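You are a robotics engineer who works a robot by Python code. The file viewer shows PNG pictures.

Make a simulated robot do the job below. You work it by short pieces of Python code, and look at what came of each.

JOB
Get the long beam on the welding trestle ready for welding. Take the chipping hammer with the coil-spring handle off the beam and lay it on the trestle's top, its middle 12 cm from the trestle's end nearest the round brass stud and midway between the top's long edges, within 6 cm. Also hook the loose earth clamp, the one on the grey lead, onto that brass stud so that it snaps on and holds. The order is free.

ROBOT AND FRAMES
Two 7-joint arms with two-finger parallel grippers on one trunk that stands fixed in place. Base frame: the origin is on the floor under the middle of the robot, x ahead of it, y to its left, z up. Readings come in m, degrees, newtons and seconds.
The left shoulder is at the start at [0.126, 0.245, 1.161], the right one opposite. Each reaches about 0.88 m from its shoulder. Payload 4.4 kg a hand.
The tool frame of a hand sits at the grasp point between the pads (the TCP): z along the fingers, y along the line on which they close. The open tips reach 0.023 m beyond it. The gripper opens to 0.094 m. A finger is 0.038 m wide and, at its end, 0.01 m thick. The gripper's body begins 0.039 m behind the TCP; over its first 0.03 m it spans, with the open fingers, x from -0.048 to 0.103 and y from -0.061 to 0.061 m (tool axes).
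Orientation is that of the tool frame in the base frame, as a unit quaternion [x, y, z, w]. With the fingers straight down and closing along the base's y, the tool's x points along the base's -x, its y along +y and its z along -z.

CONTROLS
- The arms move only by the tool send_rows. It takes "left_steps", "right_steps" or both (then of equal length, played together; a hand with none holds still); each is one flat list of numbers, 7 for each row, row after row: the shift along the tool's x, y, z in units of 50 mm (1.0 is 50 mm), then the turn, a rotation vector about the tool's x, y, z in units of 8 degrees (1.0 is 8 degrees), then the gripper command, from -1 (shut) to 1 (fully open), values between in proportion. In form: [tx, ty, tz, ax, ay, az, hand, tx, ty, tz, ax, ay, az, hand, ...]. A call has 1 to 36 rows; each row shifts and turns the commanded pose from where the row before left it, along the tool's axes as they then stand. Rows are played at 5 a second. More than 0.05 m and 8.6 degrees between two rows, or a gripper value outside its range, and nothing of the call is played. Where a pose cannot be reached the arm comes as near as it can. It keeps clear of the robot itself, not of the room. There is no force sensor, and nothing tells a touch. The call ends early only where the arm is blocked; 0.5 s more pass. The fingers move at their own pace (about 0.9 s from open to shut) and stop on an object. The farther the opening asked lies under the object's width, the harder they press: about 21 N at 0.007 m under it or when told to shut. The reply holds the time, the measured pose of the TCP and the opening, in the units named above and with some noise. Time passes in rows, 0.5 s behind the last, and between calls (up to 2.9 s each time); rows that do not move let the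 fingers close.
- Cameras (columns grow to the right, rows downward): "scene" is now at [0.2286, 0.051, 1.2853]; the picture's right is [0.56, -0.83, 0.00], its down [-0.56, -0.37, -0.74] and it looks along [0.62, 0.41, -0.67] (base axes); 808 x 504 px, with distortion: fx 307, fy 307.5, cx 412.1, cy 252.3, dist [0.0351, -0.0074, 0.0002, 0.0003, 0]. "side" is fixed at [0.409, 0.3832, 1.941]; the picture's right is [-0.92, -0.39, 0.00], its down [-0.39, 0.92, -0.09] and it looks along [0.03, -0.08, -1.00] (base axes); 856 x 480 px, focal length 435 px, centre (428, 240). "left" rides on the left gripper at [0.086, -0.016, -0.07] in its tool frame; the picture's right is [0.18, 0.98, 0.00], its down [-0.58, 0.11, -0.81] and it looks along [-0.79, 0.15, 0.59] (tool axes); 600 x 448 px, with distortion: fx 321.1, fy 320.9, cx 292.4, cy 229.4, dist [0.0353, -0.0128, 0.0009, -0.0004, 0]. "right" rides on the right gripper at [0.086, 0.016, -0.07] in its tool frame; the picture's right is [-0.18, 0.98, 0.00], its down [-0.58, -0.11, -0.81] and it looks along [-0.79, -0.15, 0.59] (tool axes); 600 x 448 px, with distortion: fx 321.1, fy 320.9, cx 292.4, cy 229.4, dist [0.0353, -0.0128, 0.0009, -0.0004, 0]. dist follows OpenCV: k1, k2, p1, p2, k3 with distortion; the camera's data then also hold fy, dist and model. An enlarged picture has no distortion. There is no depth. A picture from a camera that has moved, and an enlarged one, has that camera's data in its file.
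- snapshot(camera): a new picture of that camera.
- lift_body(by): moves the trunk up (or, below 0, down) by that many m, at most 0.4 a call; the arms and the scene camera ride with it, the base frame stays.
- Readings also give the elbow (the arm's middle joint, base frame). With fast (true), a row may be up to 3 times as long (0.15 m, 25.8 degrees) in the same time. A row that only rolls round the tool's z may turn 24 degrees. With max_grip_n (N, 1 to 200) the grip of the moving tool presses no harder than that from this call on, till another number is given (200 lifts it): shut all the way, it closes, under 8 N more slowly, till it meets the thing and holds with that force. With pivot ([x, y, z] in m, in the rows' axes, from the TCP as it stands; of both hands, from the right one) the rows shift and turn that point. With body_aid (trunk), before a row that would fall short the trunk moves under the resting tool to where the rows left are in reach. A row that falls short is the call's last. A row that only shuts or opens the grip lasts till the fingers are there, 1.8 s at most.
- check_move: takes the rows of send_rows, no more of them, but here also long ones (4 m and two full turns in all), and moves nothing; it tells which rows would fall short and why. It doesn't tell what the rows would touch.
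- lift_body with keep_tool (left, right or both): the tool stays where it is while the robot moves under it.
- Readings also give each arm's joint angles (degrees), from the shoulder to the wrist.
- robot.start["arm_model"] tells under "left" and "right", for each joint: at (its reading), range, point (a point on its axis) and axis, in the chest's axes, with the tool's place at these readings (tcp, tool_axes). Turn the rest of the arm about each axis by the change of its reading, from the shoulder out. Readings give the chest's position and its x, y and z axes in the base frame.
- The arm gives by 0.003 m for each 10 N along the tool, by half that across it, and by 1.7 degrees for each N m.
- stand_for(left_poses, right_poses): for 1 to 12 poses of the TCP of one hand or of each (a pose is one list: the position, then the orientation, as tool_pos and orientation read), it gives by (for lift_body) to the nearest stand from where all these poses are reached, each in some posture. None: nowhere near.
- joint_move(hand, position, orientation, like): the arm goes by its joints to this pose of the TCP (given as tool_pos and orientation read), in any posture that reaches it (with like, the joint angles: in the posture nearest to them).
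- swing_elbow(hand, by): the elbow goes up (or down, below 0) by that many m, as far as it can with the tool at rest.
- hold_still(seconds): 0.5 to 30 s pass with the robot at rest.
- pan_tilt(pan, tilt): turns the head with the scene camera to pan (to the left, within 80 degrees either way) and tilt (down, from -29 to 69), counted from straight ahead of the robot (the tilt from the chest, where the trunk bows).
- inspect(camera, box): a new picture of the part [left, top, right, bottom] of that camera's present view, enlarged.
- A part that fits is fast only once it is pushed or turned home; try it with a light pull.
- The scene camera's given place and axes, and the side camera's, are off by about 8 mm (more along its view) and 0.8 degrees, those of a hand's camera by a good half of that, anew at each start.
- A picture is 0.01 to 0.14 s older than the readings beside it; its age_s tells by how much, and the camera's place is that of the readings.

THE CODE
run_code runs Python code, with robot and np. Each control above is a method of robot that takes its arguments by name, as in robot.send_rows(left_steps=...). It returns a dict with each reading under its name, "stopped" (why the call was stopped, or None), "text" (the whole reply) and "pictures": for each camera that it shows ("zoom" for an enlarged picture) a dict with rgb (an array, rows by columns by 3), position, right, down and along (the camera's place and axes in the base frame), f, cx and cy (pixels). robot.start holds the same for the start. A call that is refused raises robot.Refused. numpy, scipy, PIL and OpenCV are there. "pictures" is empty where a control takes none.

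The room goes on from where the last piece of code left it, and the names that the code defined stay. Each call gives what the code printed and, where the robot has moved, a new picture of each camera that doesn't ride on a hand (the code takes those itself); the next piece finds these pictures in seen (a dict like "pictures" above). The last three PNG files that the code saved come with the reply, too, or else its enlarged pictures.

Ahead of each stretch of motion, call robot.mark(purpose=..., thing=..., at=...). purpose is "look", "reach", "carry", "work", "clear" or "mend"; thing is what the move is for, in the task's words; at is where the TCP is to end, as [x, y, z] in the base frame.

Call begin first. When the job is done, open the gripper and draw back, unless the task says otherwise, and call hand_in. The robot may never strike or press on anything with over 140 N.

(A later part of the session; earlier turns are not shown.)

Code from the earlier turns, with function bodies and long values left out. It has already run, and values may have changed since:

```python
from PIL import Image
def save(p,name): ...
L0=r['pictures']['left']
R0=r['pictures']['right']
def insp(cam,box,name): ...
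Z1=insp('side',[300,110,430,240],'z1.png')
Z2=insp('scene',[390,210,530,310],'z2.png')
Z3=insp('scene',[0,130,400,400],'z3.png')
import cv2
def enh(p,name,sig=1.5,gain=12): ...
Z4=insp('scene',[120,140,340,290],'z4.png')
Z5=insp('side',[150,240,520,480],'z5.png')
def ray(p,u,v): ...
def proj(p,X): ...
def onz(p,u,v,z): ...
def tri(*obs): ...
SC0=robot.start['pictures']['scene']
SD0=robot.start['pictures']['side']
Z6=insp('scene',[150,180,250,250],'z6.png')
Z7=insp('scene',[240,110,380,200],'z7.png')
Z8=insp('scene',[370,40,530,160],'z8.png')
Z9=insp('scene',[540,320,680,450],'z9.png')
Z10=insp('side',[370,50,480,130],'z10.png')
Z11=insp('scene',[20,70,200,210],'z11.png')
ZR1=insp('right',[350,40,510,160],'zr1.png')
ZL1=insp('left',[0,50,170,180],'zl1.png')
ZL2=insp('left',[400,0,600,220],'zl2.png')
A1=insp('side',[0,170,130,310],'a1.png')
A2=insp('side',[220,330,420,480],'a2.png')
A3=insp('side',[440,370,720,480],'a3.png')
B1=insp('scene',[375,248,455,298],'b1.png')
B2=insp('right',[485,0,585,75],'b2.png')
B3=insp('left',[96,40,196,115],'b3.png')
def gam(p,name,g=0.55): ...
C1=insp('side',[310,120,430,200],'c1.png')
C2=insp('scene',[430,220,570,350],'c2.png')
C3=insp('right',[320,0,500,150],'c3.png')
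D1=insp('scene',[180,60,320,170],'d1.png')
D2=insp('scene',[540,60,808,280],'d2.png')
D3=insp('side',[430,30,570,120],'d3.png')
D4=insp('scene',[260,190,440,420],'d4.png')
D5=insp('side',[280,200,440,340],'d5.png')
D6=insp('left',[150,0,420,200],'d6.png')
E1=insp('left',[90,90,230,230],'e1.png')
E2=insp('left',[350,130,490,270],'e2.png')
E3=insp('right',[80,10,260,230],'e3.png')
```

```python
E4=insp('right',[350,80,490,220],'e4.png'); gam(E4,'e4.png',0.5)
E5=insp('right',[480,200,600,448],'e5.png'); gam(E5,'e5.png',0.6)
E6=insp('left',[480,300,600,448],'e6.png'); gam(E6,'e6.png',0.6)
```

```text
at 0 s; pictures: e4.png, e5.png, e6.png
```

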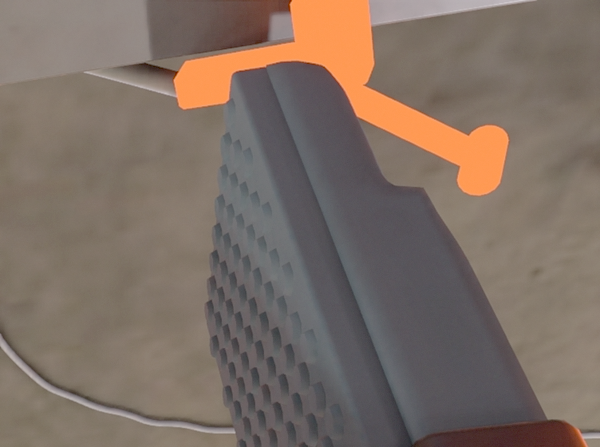

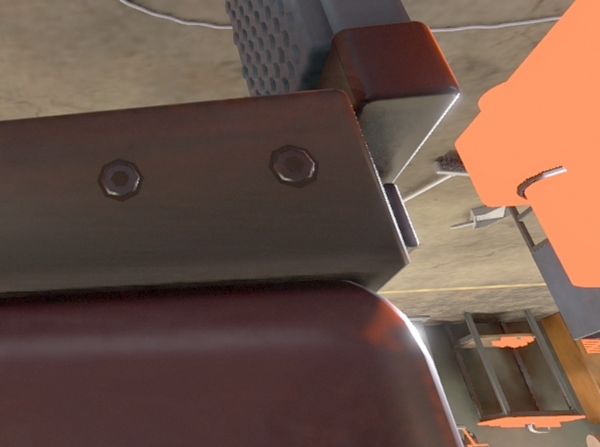

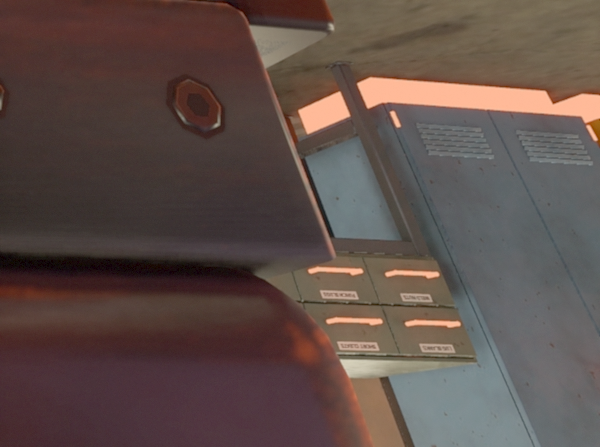

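```python
from scipy.spatial.transform import Rotation as Rot
from scipy.optimize import least_squares
S=robot.start
def T_of(r,h): return np.array(r[h+'_tool_pos']),Rot.from_quat(r[h+'_orientation']).as_matrix()
TL=T_of(S,'left');TR=T_of(S,'right')
cams=['scene','side','left','right']
def corr(p,dl):
    R=np.stack([p['right'],p['down'],p['along']],1); U,_,Vt=np.linalg.svd(R); R=U@Vt
    q=dict(p); q['position']=np.array(p['position'])+R@dl[:3]; R2=R@Rot.from_rotvec(dl[3:]).as_matrix()
    q['right'],q['down'],q['along']=R2.T; return q
for p in [Z1,Z5,Z10,A1,A2,A3,C1,D3,D5,SD0]: p['cam']='side'
for p in [Z2,Z3,Z4,Z6,Z7,Z8,Z9,Z11,B1,C2,D1,D2,D4,SC0]: p['cam']='scene'
for p in [L0,ZL1,ZL2,B3,D6,E1,E2,E6]: p['cam']='left'
for p in [R0,ZR1,B2,C3,E3,E4,E5]: p['cam']='right'
# free points: name -> (obs list)
PTS={'hex':[(B1,383,244),(B2,261,183),(B3,298,245),(D5,452,68.5)],
 'cfar':[(Z9,524,137),(Z10,315,93),(E3,417,224)],
 'cnear':[(Z9,492,387),(Z10,576,198),(E3,356,66)],
 'cnearb':[(Z9,423,443),(E3,369,26)],
 'caps':[(C1,182,388),(C2,238,63),(ZR1,478,334)],
 'boxtn':[(A2,549,226),(Z6,460,78),(ZL2,498,161)],
 'boxtf':[(A2,514,311),(Z6,333,22)],
 'boxb':[(Z6,533,231),(ZL2,446,102),(A2,557,208)],
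 'tab1':[(A2,8,121),(Z7,466,158)],
 'pipe':[(A1,196,230),(Z8,339,298),(E5,565,170)],
 'plinth':[(D1,701,184),(E6,368,77)],
 'foot':[(D1,725,205),(E6,340,65)],
 'spike':[(E2,450,167),(Z7,154,351)]}
# tool points: (hand T, fn(g), pic,u,v)
def fc(sx,sy): return lambda g:np.array([sx*g[0],sy*g[1],g[2]])
def sc(i): return lambda g:np.array([g[3],[-g[4],-g[5],g[5],g[4]][i],g[6]])
def fs(sx,sy): return lambda g:np.array([sx*g[7],sy*g[8],g[9]])
TOOL=[(TL,fc(1,-1),E1,282,79),(TL,fc(-1,-1),E1,321,318),(TL,fc(1,1),E2,288,89),(TL,fc(-1,1),E2,164,277),
(TR,fc(1,-1),E3,225,271),(TR,fc(-1,-1),E3,316,402),(TR,fc(1,1),E4,232,72),
(TL,fc(1,1),D1,231,339),(TL,fc(-1,1),D1,346,301),(TR,fc(-1,-1),D2,629,385),(TR,fc(1,-1),D2,643,457),(TR,fc(1,1),D2,247,335),
(TL,sc(0),L0,101,308),(TL,sc(1),L0,197,314),(TL,sc(2),L0,398,327),(TL,sc(3),L0,470,333),
(TR,sc(0),R0,56,321),(TR,sc(1),R0,132,314),(TR,sc(2),R0,338,298),(TR,sc(3),R0,433,290),
(TL,sc(3),D1,106,80),(TL,sc(2),D1,143,90),(TL,sc(1),D1,243,118),(TL,sc(0),D1,287,131),
(TR,sc(3),D2,389,101),(TR,sc(2),D2,481,116),(TR,sc(1),D2,746,160),
(TL,fs(1,-1),D1,433,201),(TL,fs(-1,-1),D1,502,180),(TR,fs(-1,1),D3,248,328),(TR,fs(1,1),D3,306,351)]
g0=np.array([.019,.047,.023,.025,.046,.026,-.045,.01,.062,-.032]); gs=np.array([.001,.001,.001,.02,.02,.02,.02,.01,.01,.01])
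names=list(PTS)
X0=np.array([tri(*PTS[n])[0] for n in names])
def res(v,verbose=False):
    D={c:v[6*i:6*i+6] for i,c in enumerate(cams)}; g=v[24:34]; X=v[34:].reshape(-1,3); r=[]
    for c in cams:
        s=(.008,np.radians(.8)) if c in('scene','side') else (.0045,np.radians(.45))
        r+=list(D[c][:3]/s[0])+list(D[c][3:]/s[1])
    r+=list((g-g0)/gs)
    for n,x in zip(names,X):
        for p,u,w in PTS[n]:
            e=(proj(corr(p,D[p['cam']]),x)[0]-[u,w]); s=max(1.5,p['f']*0.0012)
            if verbose: print(n,p['cam'],e.round(1))
            r+=list(e/s)
    for T,fn,p,u,w in TOOL:
        x=T[0]+T[1]@fn(g); dist=np.linalg.norm(x-p['position'])
        e=(proj(corr(p,D[p['cam']]),x)[0]-[u,w]); s=max(1.5,p['f']*0.0007/dist)
        if verbose: print('tool',p['cam'],e.round(1),round(s,1))
        r+=list(e/s)
    P=dict(zip(names,X))
    r+=[(P['cfar'][2]-P['cnear'][2])/.0005,P['plinth'][2]/.005,(P['foot'][2]-.005)/.008,(P['boxtn'][2]-P['boxtf'][2])/.002]
    return np.array(r)
v0=np.r_[np.zeros(24),g0,X0.ravel()]
so=least_squares(res,v0,loss='soft_l1',x_scale=0.01)
res(so.x,True); v=so.x
DL={c:v[6*i:6*i+6] for i,c in enumerate(cams)}
for c in cams: print(c,DL[c][:3],np.degrees(DL[c][3:]))
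print(v[24:34]); 
for n,x in zip(names,v[34:].reshape(-1,3)): print(n,x)
```

```text
hex scene [0.2 0.6]
hex right [0.3 0.1]
hex left [ 0.1 -0.1]
hex side [-0.2 -0.5]
cfar scene [0.3 0.2]
cfar side [0.4 0.9]
cfar right [0.6 0.3]
cnear scene [-0.  -0.1]
cnear side [-0.8 -0.7]
cnear right [-0.1 -0.4]
cnearb scene [-0.1 -0. ]
cnearb right [-0.2  0.1]
caps side [ 0.4 -0.1]
caps scene [-0.1  0.8]
caps right [0.2 0.5]
boxtn side [-1.2 -0.6]
boxtn scene [-1.1  0.5]
boxtn left [-0.1 -0.1]
boxtf side [0.9 0.6]
boxtf scene [ 0.8 -0.7]
boxb scene [ 0.8 -0.3]
boxb left [ 0.2 -0.1]
boxb side [0.3 0.1]
tab1 side [-0.4 -0.7]
tab1 scene [-0.9  0.2]
pipe side [0.1 0.5]
pipe scene [ 0.4 -0.7]
pipe right [-0.3 -0.8]
plinth scene [-0.1  0.8]
plinth left [0.  0.8]
foot scene [-0.1 -0.1]
foot left [-0.1 -0. ]
spike left [ 0.1 -0.3]
spike scene [ 0.4 -0.5]
tool left [-1.5  2.1] 6.0
tool left [-0.6  1.2] 5.0
tool left [-1.6 -2.9] 5.5
tool left [-0.9 -2.4] 4.7
tool right [-1.   0.5] 3.5
tool right [ 0.6 -1. ] 3.0
tool right [-1.6 -1.7] 6.0
tool scene [0.8 0.5] 1.9
tool scene [-0.5  0. ] 1.9
tool scene [-0.2 -3.5] 1.8
tool scene [ 1.5 -0.7] 2.0
tool scene [-0.5  1.7] 2.1
tool left [1.2 0.8] 3.2
tool left [0.9 0.4] 3.4
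tool left [0.2 0.8] 3.0
tool left [0.  0.1] 2.6
tool right [0.2 0.7] 2.7
tool right [0.2 0.8] 3.1
tool right [-0.1 -0.9] 3.5
tool right [ 0.1 -0.4] 3.3
tool scene [-1.2 -0. ] 2.1
tool scene [-0.1  0.2] 2.1
tool scene [ 0.4 -0.7] 2.3
tool scene [ 0.4 -1.9] 2.4
tool scene [-0.4  1.4] 2.4
tool scene [-0.6  1.3] 2.4
tool scene [-0.1  0.4] 2.3
tool scene [ 0.3 -0.2] 2.4
tool scene [-0.5  0.2] 2.4
tool side [-0.2  0. ] 2.1
tool side [0.5 0.3] 2.1
scene [-0.0023 -0.0104 -0.0148] [-0.0446  0.5316  0.0389]
side [0.0015 0.0002 0.0081] [ 0.1964 -0.0097  0.4069]
left [ 0.0007  0.0003 -0.0039] [-0.0835  0.534  -0.0547]
right [ 0.0067  0.0001 -0.0026] [-0.0073  0.8724  0.3082]
[ 0.0185  0.0475  0.0232  0.0261  0.0392  0.0216 -0.0472  0.0098  0.0623
 -0.0314]
hex [0.6112 0.3009 0.8299]
cfar [ 0.6824 -0.1267  0.8077]
cnear [ 0.5562 -0.1265  0.8077]
cnearb [ 0.5551 -0.1259  0.7492]
caps [0.7253 0.2588 0.8705]
boxtn [0.4497 0.6752 0.9826]
boxtf [0.448  0.7344 0.982 ]
boxb [0.4505 0.6776 0.9316]
tab1 [0.8272 0.7659 0.9422]
pipe [1.2338 0.6176 0.9382]
plinth [3.2603 3.6181 0.    ]
foot [3.1565 3.4118 0.0049]
spike [0.5982 0.715  0.9466]
at 0 s; pictures: none, as the robot has not moved
```

```python
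def C(p): return corr(p,DL[p['cam']])
def omask(p):
    im=p['rgb'].astype(int); return (im[...,0]>190)&(im[...,1]>50)&(im[...,1]<150)&(im[...,2]<110)&(im[...,0]-im[...,1]>90)
def insp2(cam,box):
    p=robot.inspect(camera=cam,box=box)['pictures']['zoom']; p['cam']=cam; return p
H1=insp2('side',[315,135,385,200]);H2=insp2('scene',[435,222,520,298]);H3=insp2('right',[370,60,500,150]);H4=insp2('left',[15,75,125,160])
HS=[H1,H2,H3,H4]
xs=np.arange(.63,.77,.001);ys=np.arange(.10,.29,.001);zs=np.arange(.77,.90,.001)
G=np.stack(np.meshgrid(xs,ys,zs,indexing='ij'),-1).reshape(-1,3)
ok=np.ones(len(G),bool)
for i,p in enumerate(HS):
    m=omask(p)
    if i>=2:
        im=p['rgb'].astype(int); fing=(im[...,2]>=im[...,0]-8)&(im.sum(-1)<260)
        if i==3: 
            fing=np.zeros_like(m); pts=proj(p,[ray(ZL1,u,v)[0]+ray(ZL1,u,v)[1] for u,v in [(430,212),(530,215),(600,447),(247,447),(313,348),(356,338)]]); 
        else:
            pts=proj(p,[ray(ZR1,u,v)[0]+ray(ZR1,u,v)[1] for u,v in [(183,232),(225,222),(255,216),(298,223),(330,265),(368,362),(410,365),(450,447),(160,447)]])
        mm=np.zeros(m.shape,np.uint8); cv2.fillPoly(mm,[pts.astype(np.int32)],1); m=m|(mm>0)
    m=cv2.dilate(m.astype(np.uint8),np.ones((5,5)))>0
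    uv=np.round(proj(C(p),G)).astype(int)
    ins=(uv[:,0]>=0)&(uv[:,0]<m.shape[1])&(uv[:,1]>=0)&(uv[:,1]<m.shape[0])
    o=np.zeros(len(G),bool); o[ins]=m[uv[ins,1],uv[ins,0]]
    if i==3: o[~ins]=True
    ok&=o
V=G[ok]; print(len(V),V.min(0),V.max(0))
import matplotlib; matplotlib.use('Agg'); import matplotlib.pyplot as plt
fig,ax=plt.subplots(1,3,figsize=(16,7))
for a,(i,j,k) in zip(ax,[(0,1,2),(0,2,1),(1,2,0)]):
    o=np.argsort(V[:,k]); s=a.scatter(V[o,i],V[o,j],c=V[o,k],s=6,cmap='turbo'); a.set_aspect('equal'); a.grid(); a.set_xlabel('xyz'[i]); a.set_ylabel('xyz'[j]); plt.colorbar(s,ax=a,orientation='horizontal')
plt.tight_layout(); plt.savefig('hull.png',dpi=80)
```

```text
209074 [0.639 0.124 0.77 ] [0.768 0.274 0.899]
Traceback (most recent call last):
  File "code15", line 28, in <module>
    import matplotlib; matplotlib.use('Agg'); import matplotlib.pyplot as plt
    ^^^^^^^^^^^^^^^^^
ModuleNotFoundError: No module named 'matplotlib'
at 0 s; pictures: 040_zoom.png, 041_zoom.png, 042_zoom.png
```

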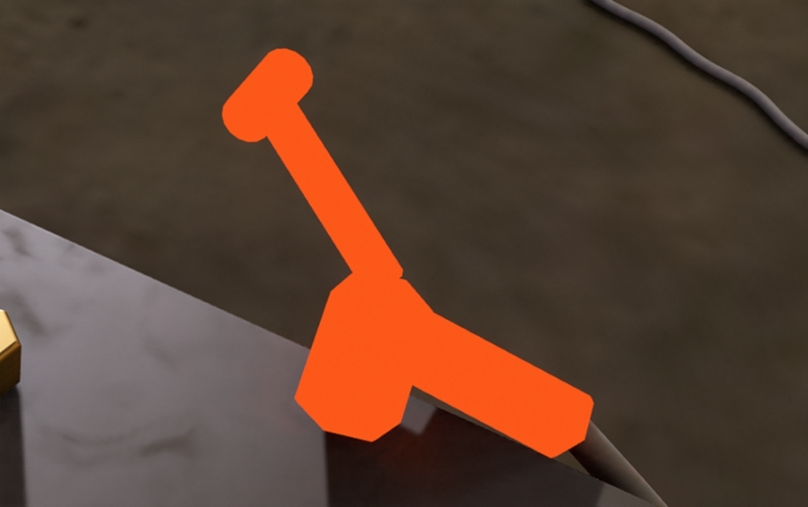

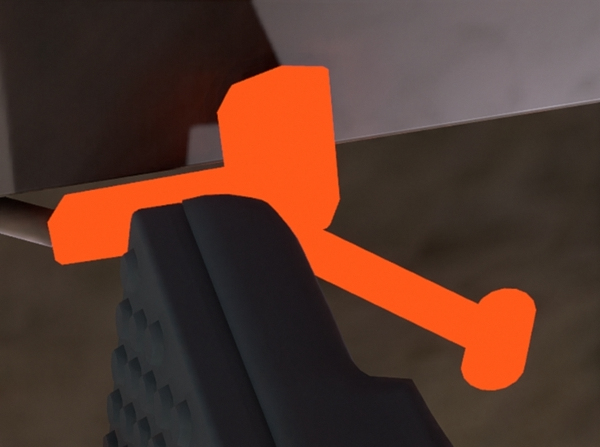

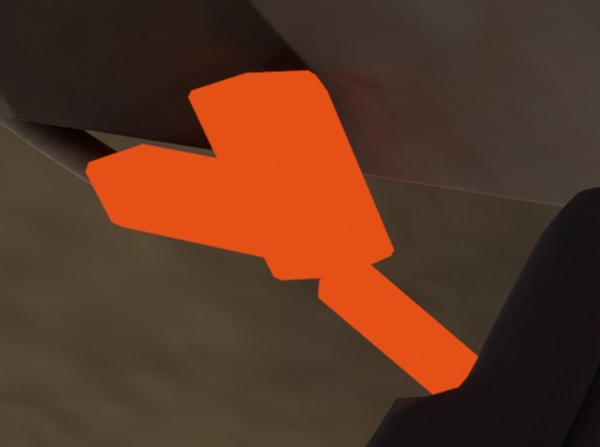

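```python
def plot3(V,name,sc=4000):
    outs=[]
    for (i,j,k,sg) in [(0,1,2,1),(0,2,1,-1),(1,2,0,-1)]:
        lo=np.floor(V.min(0)*100)/100-.01; hi=np.ceil(V.max(0)*100)/100+.01
        W=int((hi[i]-lo[i])*sc);H=int((hi[j]-lo[j])*sc)
        im=np.full((H,W,3),255,np.uint8); o=np.argsort(sg*V[:,k])
        c=cv2.applyColorMap(((V[o,k]-V[:,k].min())/np.ptp(V[:,k])*255).astype(np.uint8)[:,None],cv2.COLORMAP_TURBO)[:,0,::-1]
        u=((V[o,i]-lo[i])*sc).astype(int);w=((hi[j]-V[o,j])*sc).astype(int)
        n=int(sc*.001)
        for a in range(n):
            for b in range(n): im[w+a-n//2,u+b-n//2]=c
        for t in np.arange(lo[i],hi[i],.01):
            x=int((t-lo[i])*sc); im[::3,min(x,W-1)]=120
            if round(t*100)%2==0: cv2.putText(im,'%.2f'%t,(x-12,H-4),0,.35,(0,0,0))
        for t in np.arange(lo[j],hi[j],.01):
            y=int((hi[j]-t)*sc); im[min(y,H-1),::3]=120; cv2.putText(im,'%.2f'%t,(0,y),0,.35,(0,0,0))
        cv2.putText(im,'xyz'[i]+'-'+'xyz'[j],(40,15),0,.5,(0,0,0)); outs.append(im)
    H=max(o.shape[0] for o in outs)
    Image.fromarray(np.hstack([np.pad(o,((0,H-o.shape[0]),(0,10),(0,0)),constant_values=255) for o in outs])).save(name)
plot3(V,'hull.png',3000)
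```

```text
at 0 s; pictures: hull.png
```

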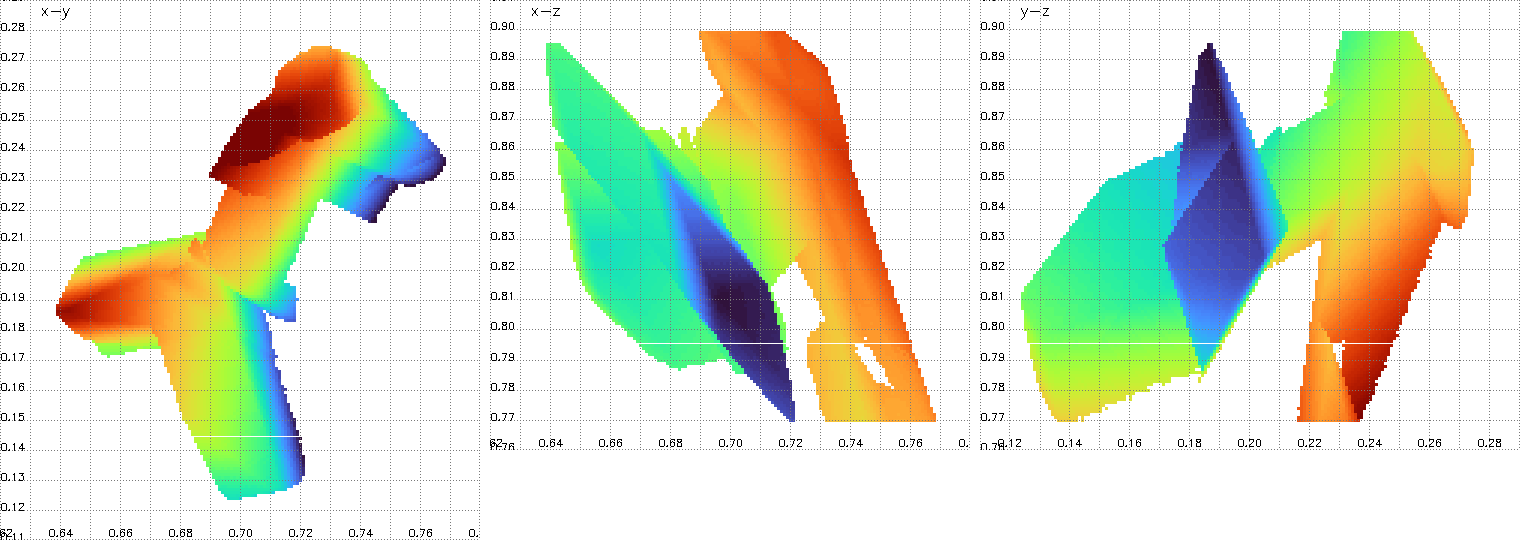

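```python
def ctri(*obs): return tri(*[(C(p),u,v) for p,u,v in obs])
lamp=ctri((A1,93,346),(Z8,245,194)); print('lamp',lamp)
def ortho(p,z,x0,x1,y0,y1,sc):
    xs=np.arange(x1,x0,-1/sc); ys=np.arange(y1,y0,-1/sc)
    X,Y=np.meshgrid(xs,ys,indexing='ij'); P=np.stack([X,Y,np.full_like(X,z)],-1).reshape(-1,3)
    uv=proj(C(p),P).reshape(X.shape+(2,)).astype(np.float32)
    im=cv2.remap(p['rgb'],uv[...,0],uv[...,1],cv2.INTER_LINEAR)
    im=(255*(im/255.)**.6).astype(np.uint8)
    st=.02 if sc>1500 else .05
    for t in np.arange(np.ceil(x0/st)*st,x1,st):
        r=int((x1-t)*sc); im[min(r,im.shape[0]-1),::4]=255; cv2.putText(im,'%.2f'%t,(0,r),0,.4,(255,255,255))
    for t in np.arange(np.ceil(y0/st)*st,y1,st):
        c=int((y1-t)*sc); im[::4,min(c,im.shape[1]-1)]=255; cv2.putText(im,'%.2f'%t,(c-14,12),0,.4,(255,255,255))
    return im
Image.fromarray(np.hstack([ortho(p,.808,.54,.76,.06,.28,2400) for p in (C1,C2,C3)])).save('o.png')
save(H1,'h1.png')
```

```text
lamp (array([1.197 , 0.6879, 1.014 ]), [0.0002, 0.0002])
at 0 s; pictures: o.png, h1.png
```

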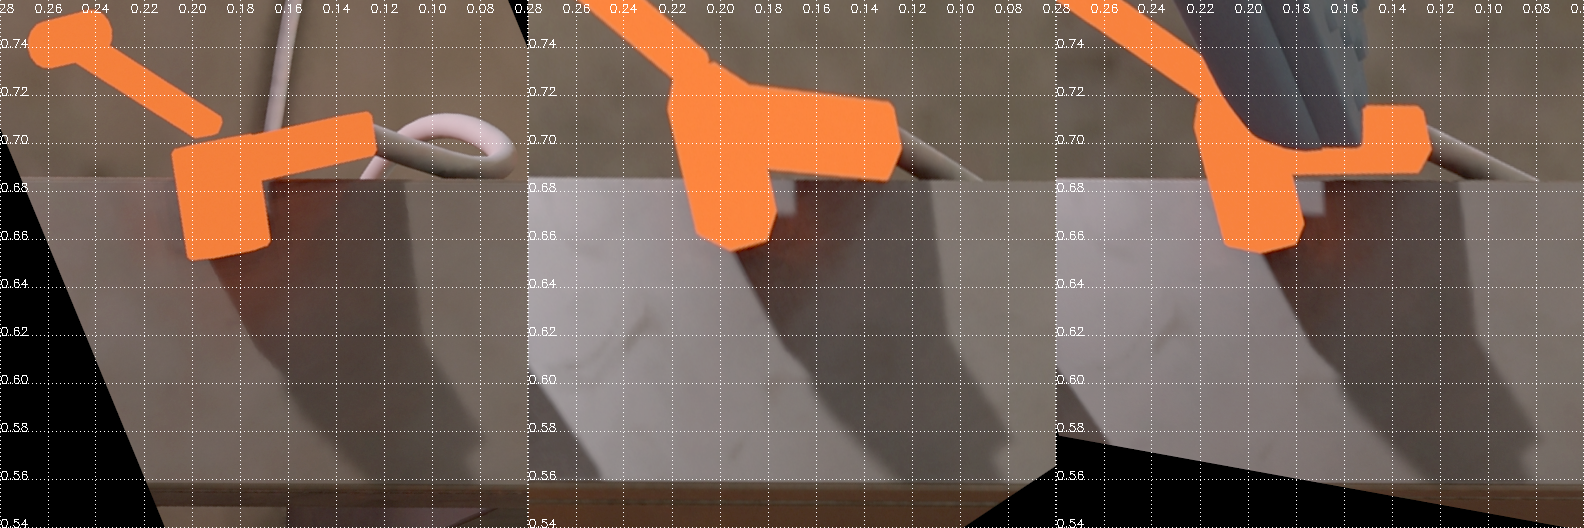

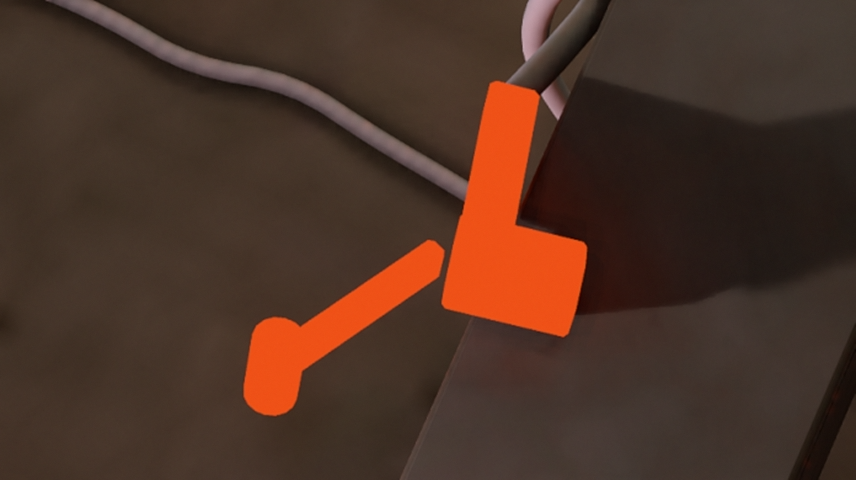

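```python
from scipy.spatial import ConvexHull
from scipy import ndimage as ndi
def occl(p,i):
    if i==3: pts=proj(p,[sum(ray(ZL1,u,v)) for u,v in [(430,208),(530,210),(600,447),(243,447),(309,344),(352,336),(395,250)]])
    elif i==2: pts=proj(p,[sum(ray(ZR1,u,v)) for u,v in [(180,229),(225,218),(255,213),(301,220),(334,263),(370,358),(414,362),(454,447),(156,447)]])
    else: return np.zeros(p['rgb'].shape[:2],bool)
    mm=np.zeros(p['rgb'].shape[:2],np.uint8); cv2.fillPoly(mm,[pts.astype(np.int32)],1); return cv2.dilate(mm,np.ones((5,5)))>0
def prep(p,oc,step=6):
    m=omask(p); m=ndi.binary_opening(m,iterations=1)
    cs,_=cv2.findContours(m.astype(np.uint8),cv2.RETR_EXTERNAL,cv2.CHAIN_APPROX_NONE)
    pts=np.vstack([c[:,0] for c in cs if len(c)>60])[::step]
    pts=pts[~oc[pts[:,1],pts[:,0]]]
    return dict(p=C(p),pts=pts.astype(float),out=ndi.distance_transform_edt(~(m|oc)),rgb=p['rgb'])
VW=[prep(p,occl(p,i)) for i,p in enumerate(HS)]
SG=np.array([[a,b,c] for a in(-1,1) for b in(-1,1) for c in(-1,1)])
def boxpts(v): return v[:3]+(SG*np.abs(v[6:9]))@Rot.from_rotvec(v[3:6]).as_matrix().T
sph=np.array([[np.cos(a)*np.cos(b),np.sin(a)*np.cos(b),np.sin(b)] for a in np.linspace(0,2*np.pi,16,endpoint=False) for b in np.linspace(-1.4,1.4,9)])
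def cappts(v): return np.vstack([v[:3]+sph*v[6],v[3:6]+sph*v[6]])
def sd(uv,pts):
    h=ConvexHull(uv); e=h.equations; return (pts@e[:,:2].T+e[:,2]).max(1)
def silres(parts,views):
    r=[]
    for w in views:
        ds=[]
        for P in parts:
            uv=proj(w['p'],P); ds.append(sd(uv,w['pts']))
            if len(P)<=16: r+=list(2*ndi.map_coordinates(w['out'],[uv[:,1],uv[:,0]],order=1,mode='constant'))
        r+=list(np.min(ds,0))
    return np.array(r)
def show(parts,views,name):
    ims=[]
    for w in views:
        im=w['rgb'].copy()
        for P in parts:
            uv=proj(w['p'],P)
            if len(P)==8:
                for a in range(8):
                    for b in range(a):
                        if np.abs(SG[a]-SG[b]).sum()==2: cv2.line(im,tuple(uv[a].astype(int).tolist()),tuple(uv[b].astype(int).tolist()),(0,255,255),1)
            else: cv2.polylines(im,[uv[ConvexHull(uv).vertices].astype(np.int32)],True,(0,255,255),1)
        ims.append(cv2.resize(im,(int(im.shape[1]*440/im.shape[0]),440)))
    rows=[np.hstack(ims[i:i+2]) for i in range(0,len(ims),2)]; W=max(r.shape[1] for r in rows)
    Image.fromarray(np.vstack([np.pad(r,((0,0),(0,W-r.shape[1]),(0,0))) for r in rows])).save(name)
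def parts1(v): return [boxpts(v[0:9]),boxpts(v[9:18]),boxpts(v[18:27]),cappts(v[27:34])]
v0=np.r_[.67,.19,.828,0,0,.15,.02,.015,.018, .693,.155,.82,0.3,0,.2,.008,.03,.008, .708,.228,.856,.4,0,-.5,.005,.035,.005, .724,.25,.868,.726,.267,.873,.009]
best=None; rng=np.random.default_rng(0)
import time;t=time.time()
for k in range(6):
    vv=v0.copy()
    if k: vv[3:6]+=rng.normal(0,.35,3); vv[12:15]+=rng.normal(0,.25,3); vv[21:24]+=rng.normal(0,.2,3)
    xs_=np.r_[[.002]*3+[.1]*3+[.002]*3]; 
    s=least_squares(lambda v:silres(parts1(v),VW),vv,x_scale=np.r_[xs_,xs_,xs_,[.002]*7],loss='soft_l1',f_scale=2,max_nfev=25,diff_step=None)
    print(k,s.cost,time.time()-t)
    if best is None or s.cost<best.cost: best=s
    if time.time()-t>40: break
vb=best.x
for i in range(3): print(vb[9*i:9*i+3],np.abs(vb[9*i+6:9*i+9])*2,'\n',Rot.from_rotvec(vb[9*i+3:9*i+6]).as_matrix().T)
print(vb[27:]); show(parts1(vb),VW,'fit.png')
```

```text
0 1612.4466778741141 2.8021135330200195
1 1605.8354057862337 5.283777236938477
2 770.5980303670648 8.394627571105957
3 1827.9680728759308 10.993679285049438
4 876.7122267590419 13.311319589614868
5 835.7000804905103 15.200947761535645
[0.6723 0.1918 0.8307] [0.0444 0.0266 0.0203] 
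 [[ 0.9533  0.1865  0.2377]
 [ 0.0154  0.7559 -0.6546]
 [-0.3018  0.6276  0.7177]]
[0.6967 0.1549 0.8159] [0.0163 0.0574 0.0173] 
 [[ 0.9621  0.2289  0.1479]
 [-0.2689  0.8861  0.3776]
 [-0.0446 -0.403   0.9141]]
[0.7109 0.2268 0.8538] [0.0062 0.0688 0.0143] 
 [[ 0.9271 -0.3631 -0.0926]
 [ 0.3659  0.8238  0.4331]
 [-0.081  -0.4354  0.8966]]
[0.7233 0.2526 0.8827 0.7268 0.2648 0.8582 0.0089]
at 0 s; pictures: fit.png
```

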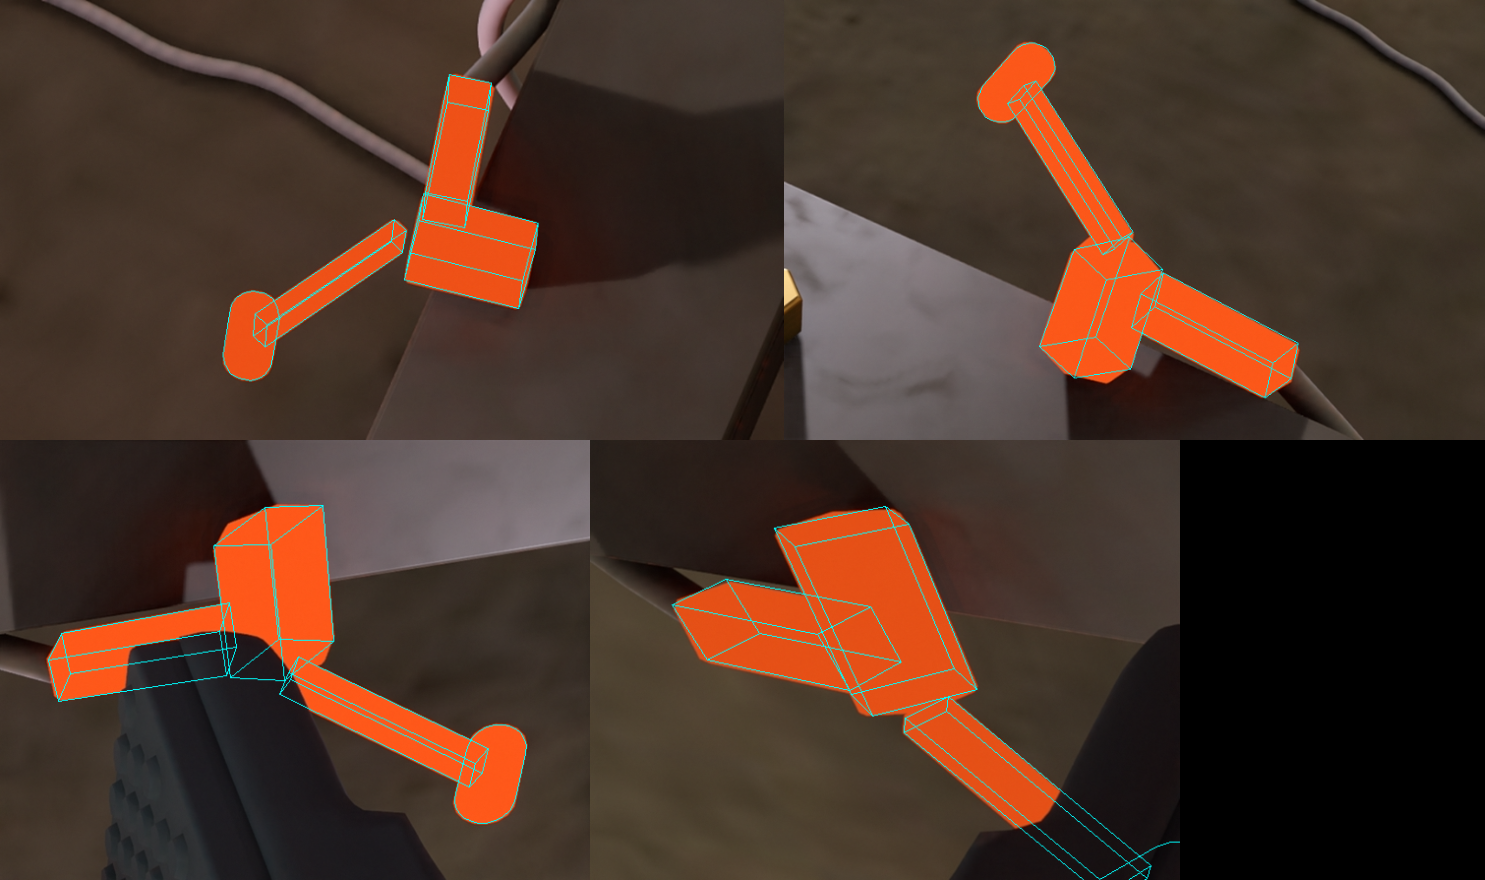

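```python
def lbox(o,R,c,h,ang=0): return o+(c+(SG*np.abs(h))@Rot.from_rotvec([0,0,ang]).as_matrix().T)@R.T
def parts2(v):
    o=v[:3];R=Rot.from_rotvec(v[3:6]).as_matrix()
    return [lbox(o,R,np.zeros(3),v[6:9]),lbox(o,R,v[9:12],v[12:15]),lbox(o,R,v[15:18],v[18:21],v[21]),
            cappts(np.r_[o+R@(v[22:25]+[0,0,v[25]]),o+R@(v[22:25]-[0,0,v[25]]),v[26]])]
o=vb[9:12];Rc=Rot.from_rotvec(vb[12:15]).as_matrix()
loc=lambda x:Rc.T@(x-o)
v0=np.r_[o,vb[12:15],.008,.03,.008,loc(vb[:3]),.022,.012,.012,loc(vb[18:21]),.003,.034,.007,-.6,loc((vb[27:30]+vb[30:33])/2),.013,.009]
xs_=np.full(27,.002);xs_[[3,4,5,21]]=.1
s=least_squares(lambda v:silres(parts2(v),VW),v0,x_scale=xs_,loss='soft_l1',f_scale=2,max_nfev=60)
v2=s.x;print(s.cost,v2, Rot.from_rotvec(v2[3:6]).as_matrix().T)
show(parts2(v2),VW,'fit.png')
im=ortho(C3,.808,.54,.76,.06,.28,2400)
for P in parts2(v2):
    print(P.min(0),P.max(0))
    L=lamp[0]; Q=L+(P-L)*((.808-L[2])/(P[:,2]-L[2]))[:,None]
    uv=np.stack([(.28-Q[:,1])*2400,(.76-Q[:,0])*2400],1)
    cv2.polylines(im,[uv[ConvexHull(uv).vertices].astype(np.int32)],True,(0,255,255),1)
Image.fromarray(im).save('o.png')
```

```text
997.2557298963344 [ 0.6958  0.1574  0.817   0.4444 -0.2001  0.2546  0.0083  0.0316  0.0091
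 -0.0121  0.0426  0.0002  0.0224  0.0137  0.0092  0.0358  0.0695 -0.0002
  0.0034  0.0329  0.007  -0.643   0.0609  0.1013 -0.0019  0.0138  0.0089] [[ 0.9489  0.1986  0.2453]
 [-0.2853  0.8721  0.3975]
 [-0.135  -0.4471  0.8842]]
[0.6778 0.1241 0.7944] [0.7139 0.1906 0.8397]
[0.6458 0.1715 0.8121] [0.6986 0.2125 0.8502]
[0.6947 0.1939 0.8316] [0.7253 0.2564 0.875 ]
[0.7142 0.2436 0.8495] [0.7358 0.2738 0.8915]
at 0 s; pictures: fit.png, o.png
```

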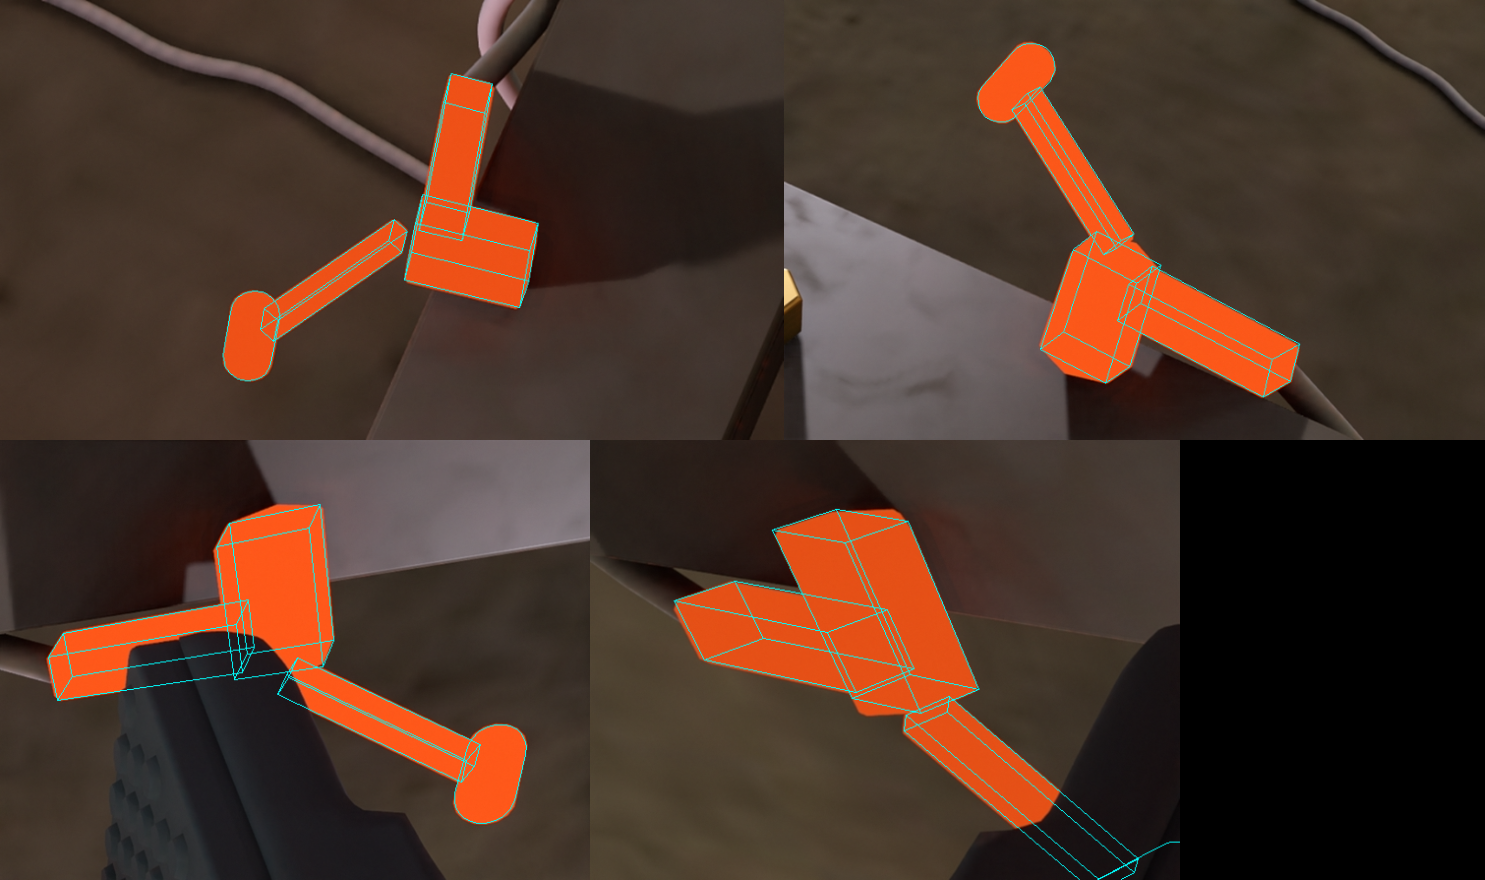

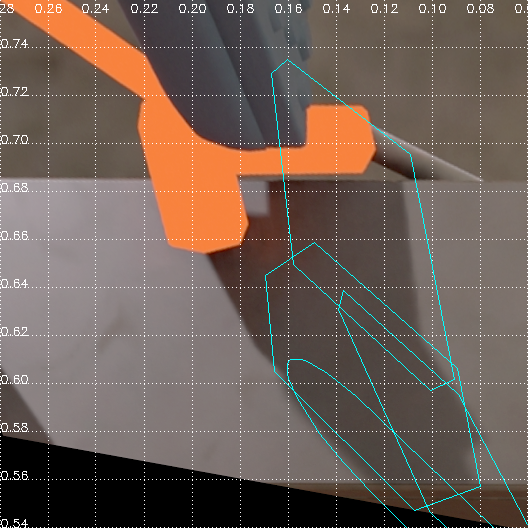

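```python
def prism(o,R,c,hl,r,ph,n=6):
    a=ph+np.arange(n)*2*np.pi/n
    P=np.array([[s*hl,r*np.cos(t),r*np.sin(t)] for s in(-1,1) for t in a]); return o+(c+P)@R.T
def parts3(v,n=6):
    o=v[:3];R=Rot.from_rotvec(v[3:6]).as_matrix()
    return [lbox(o,R,np.zeros(3),v[6:9]),prism(o,R,v[9:12],v[12],v[13],v[14],n),lbox(o,R,v[15:18],v[18:21],v[21]),
            cappts(np.r_[o+R@(v[22:25]+[0,0,v[25]]),o+R@(v[22:25]-[0,0,v[25]]),v[26]])]
xs_=np.full(27,.002);xs_[[3,4,5,14,21]]=.1
rs=[]
for n in (5,6,7,8):
  for ph in (0,np.pi/n):
    v0=v2.copy();v0[13]=.016;v0[14]=ph
    s=least_squares(lambda v:silres(parts3(v,n),VW),v0,x_scale=xs_,loss='soft_l1',f_scale=2,max_nfev=25)
    print(n,ph,s.cost); rs.append((s.cost,n,s.x))
_,n3,v3=min(rs,key=lambda t:t[0]); print(n3,v3, Rot.from_rotvec(v3[3:6]).as_matrix().T)
show(parts3(v3,n3),VW,'fit.png')
ims=[]
for Lz in (1.014,1.05,1.09):
  im=ortho(C2,.808,.54,.76,.06,.32,2000)
  for P in parts3(v3,n3)+[np.array([[.6112+.0163*np.cos(t),.3009+.0163*np.sin(t),z] for z in(.808,.83) for t in np.linspace(0,6.28,12)])]:
    L=np.r_[lamp[0][:2],Lz]; Q=L+(P-L)*((.808-L[2])/(P[:,2]-L[2]))[:,None]
    uv=np.stack([(.32-Q[:,1])*2000,(.76-Q[:,0])*2000],1)
    cv2.polylines(im,[uv[ConvexHull(uv).vertices].astype(np.int32)],True,(0,255,255),1)
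  ims.append(im)
Image.fromarray(np.hstack(ims)).save('o.png')
for P in parts3(v3,n3): print(P.min(0),P.max(0))
```

```text
5 0 935.7850208023831
5 0.6283185307179586 881.0661550394075
6 0 519.8706483622673
6 0.5235987755982988 515.3649354223357
7 0 1002.1109646583106
7 0.4487989505128276 789.7240058011197
8 0 781.5654408072484
8 0.39269908169872414 781.1778956729631
6 [ 0.6962  0.1566  0.8166  0.4285 -0.1923  0.249   0.0083  0.0306  0.009
 -0.0123  0.043   0.0003  0.0218  0.0166  0.5659  0.035   0.0699  0.0011
  0.0034  0.032   0.007  -0.647   0.0603  0.1025  0.0002  0.0138  0.0089] [[ 0.9517  0.1972  0.2355]
 [-0.2777  0.88    0.3853]
 [-0.1313 -0.432   0.8923]]
[0.6786 0.1242 0.7948] [0.7138 0.1891 0.8383]
[0.6467 0.1714 0.8109] [0.6982 0.2125 0.8501]
[0.6946 0.1941 0.832 ] [0.7252 0.2551 0.8735]
[0.7143 0.2438 0.8493] [0.7358 0.2736 0.8916]
at 0 s; pictures: fit.png, o.png
```

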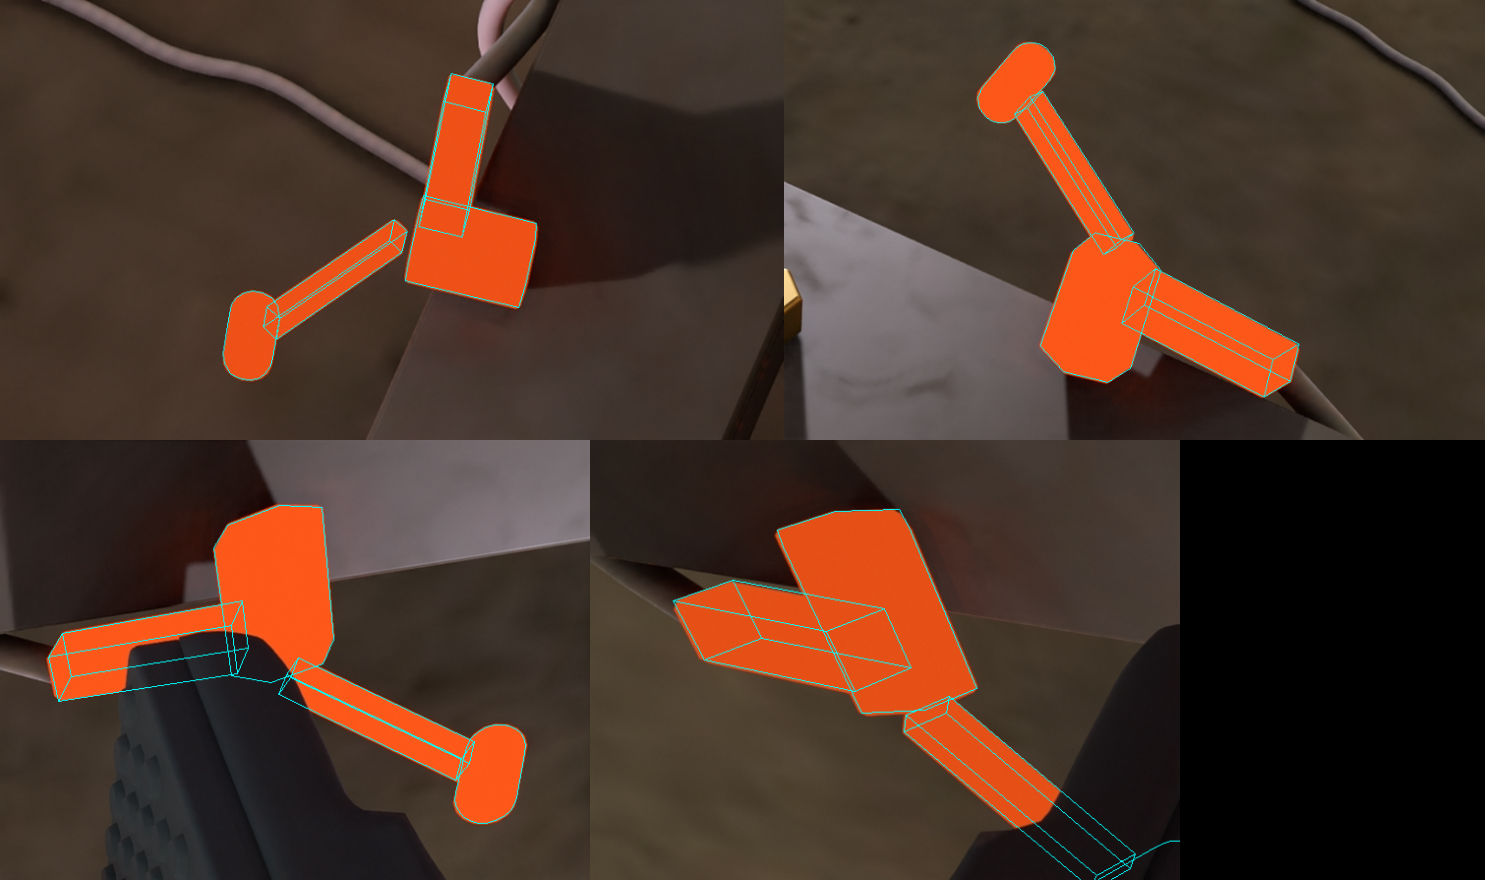

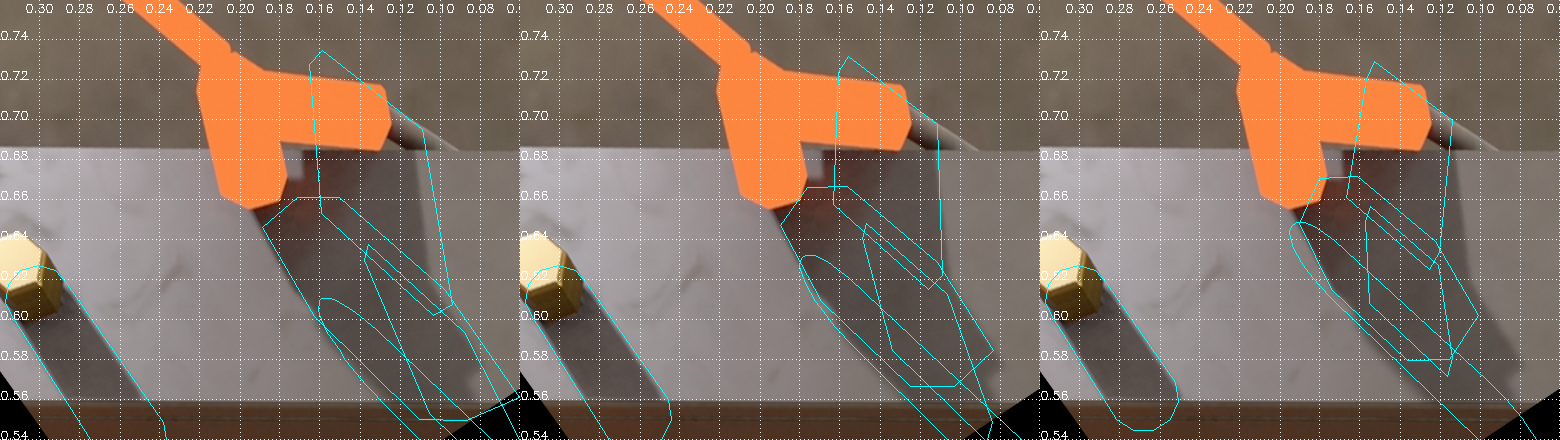

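```python
print('far end',onz(C(Z11),198,160,.808),'can',onz(C(Z11),420,243,.808))
zb=.932
for nm,p,pts in [('side far edge',A2,[(82,82),(258,158),(415,226),(525,274)]),('side near',Z5,[(22,0),(355,140),(460,187)]),('side near2',A3,[(118,198),(450,341),(770,478)]),
   ('scene far',Z7,[(0,452),(300,309),(800,69)]),('scene near',Z3,[(180,477),(530,232),(625,167),(800,45)]),('left near',ZL2,[(177,0),(112,153),(58,300),(2,445)]),('left far',ZL2,[(495,165),(447,221),(338,347)])]:
    print(nm)
    for u,w in pts: print('   ',onz(C(p),u,w,zb),onz(C(p),u,w,.808))
print('coil tops')
for u,w in [(197,404),(245,376),(291,349),(337,323),(381,298),(424,273),(466,250),(508,226)]:
    print(onz(C(Z6),u,w,.955),onz(C(Z6),u,w,.96))
print('box base',onz(C(Z6),48,496,zb),onz(C(Z6),186,420,zb),onz(C(Z6),533,233,zb))
print('bump',ctri((Z8,375,455),(E5,484,95)))
```

```text
far end [0.5682 2.1874 0.808 ] can [0.605  1.6716 0.808 ]
side far edge
    [0.7943 0.7259 0.932 ] [0.8422 0.7685 0.808 ]
    [0.658  0.7262 0.932 ] [0.689  0.7688 0.808 ]
    [0.5375 0.7265 0.932 ] [0.5536 0.7692 0.808 ]
    [0.4536 0.727  0.932 ] [0.4593 0.7697 0.808 ]
side near
    [1.076  0.5588 0.932 ] [1.1588 0.5807 0.808 ]
    [0.6551 0.5582 0.932 ] [0.6857 0.58   0.808 ]
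    [0.5237 0.561  0.932 ] [0.538  0.5831 0.808 ]
side near2
    [0.2119 0.5618 0.932 ] [0.1877 0.584  0.808 ]
    [-0.0483  0.5636  0.932 ] [-0.1048  0.5861  0.808 ]
    [-0.2943  0.5648  0.932 ] [-0.3813  0.5875  0.808 ]
scene far
    [0.5235 0.7215 0.932 ] [0.6236 0.9457 0.808 ]
    [0.6766 0.7205 0.932 ] [0.8278 0.9445 0.808 ]
    [1.0513 0.72   0.932 ] [1.3278 0.9437 0.808 ]
scene near
    [0.163  0.4538 0.932 ] [0.1426 0.5886 0.808 ]
    [0.4457 0.4529 0.932 ] [0.5199 0.5873 0.808 ]
    [0.5729 0.4506 0.932 ] [0.6896 0.5842 0.808 ]
    [0.9421 0.4478 0.932 ] [1.1821 0.5805 0.808 ]
left near
    [0.437  0.5428 0.932 ] [0.4716 0.5847 0.808 ]
    [0.5007 0.5403 0.932 ] [0.5615 0.5813 0.808 ]
    [0.5893 0.5417 0.932 ] [0.6865 0.5832 0.808 ]
    [0.7276 0.5418 0.932 ] [0.8816 0.5833 0.808 ]
left far
    [0.4712 0.7227 0.932 ] [0.5199 0.8386 0.808 ]
    [0.5019 0.7233 0.932 ] [0.5631 0.8394 0.808 ]
    [0.5917 0.7244 0.932 ] [0.6898 0.841  0.808 ]
coil tops
[0.348  0.6371 0.955 ] [0.3463 0.6286 0.96  ]
[0.3603 0.6385 0.955 ] [0.3583 0.6301 0.96  ]
[0.3724 0.64   0.955 ] [0.3703 0.6315 0.96  ]
[0.3847 0.6411 0.955 ] [0.3824 0.6327 0.96  ]
[0.3968 0.6423 0.955 ] [0.3943 0.6338 0.96  ]
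[0.4091 0.6437 0.955 ] [0.4064 0.6352 0.96  ]
[0.4211 0.6445 0.955 ] [0.4182 0.636  0.96  ]
[0.4336 0.6458 0.955 ] [0.4306 0.6372 0.96  ]
box base [0.3171 0.6693 0.932 ] [0.3513 0.6715 0.932 ] [0.4494 0.676  0.932 ]
bump (array([1.264 , 0.5885, 0.7973]), [0.0013, 0.0013])
at 0 s; pictures: none, as the robot has not moved
```

```python
F1=insp2('side',[0,250,80,295]); gam(F1,'f1.png',.7)
F2=insp2('scene',[160,65,220,105]); gam(F2,'f2.png',.5)
F3=insp2('scene',[385,65,445,115]); gam(F3,'f3.png',.6)
```

```text
at 0 s; pictures: f1.png, f2.png, f3.png
```

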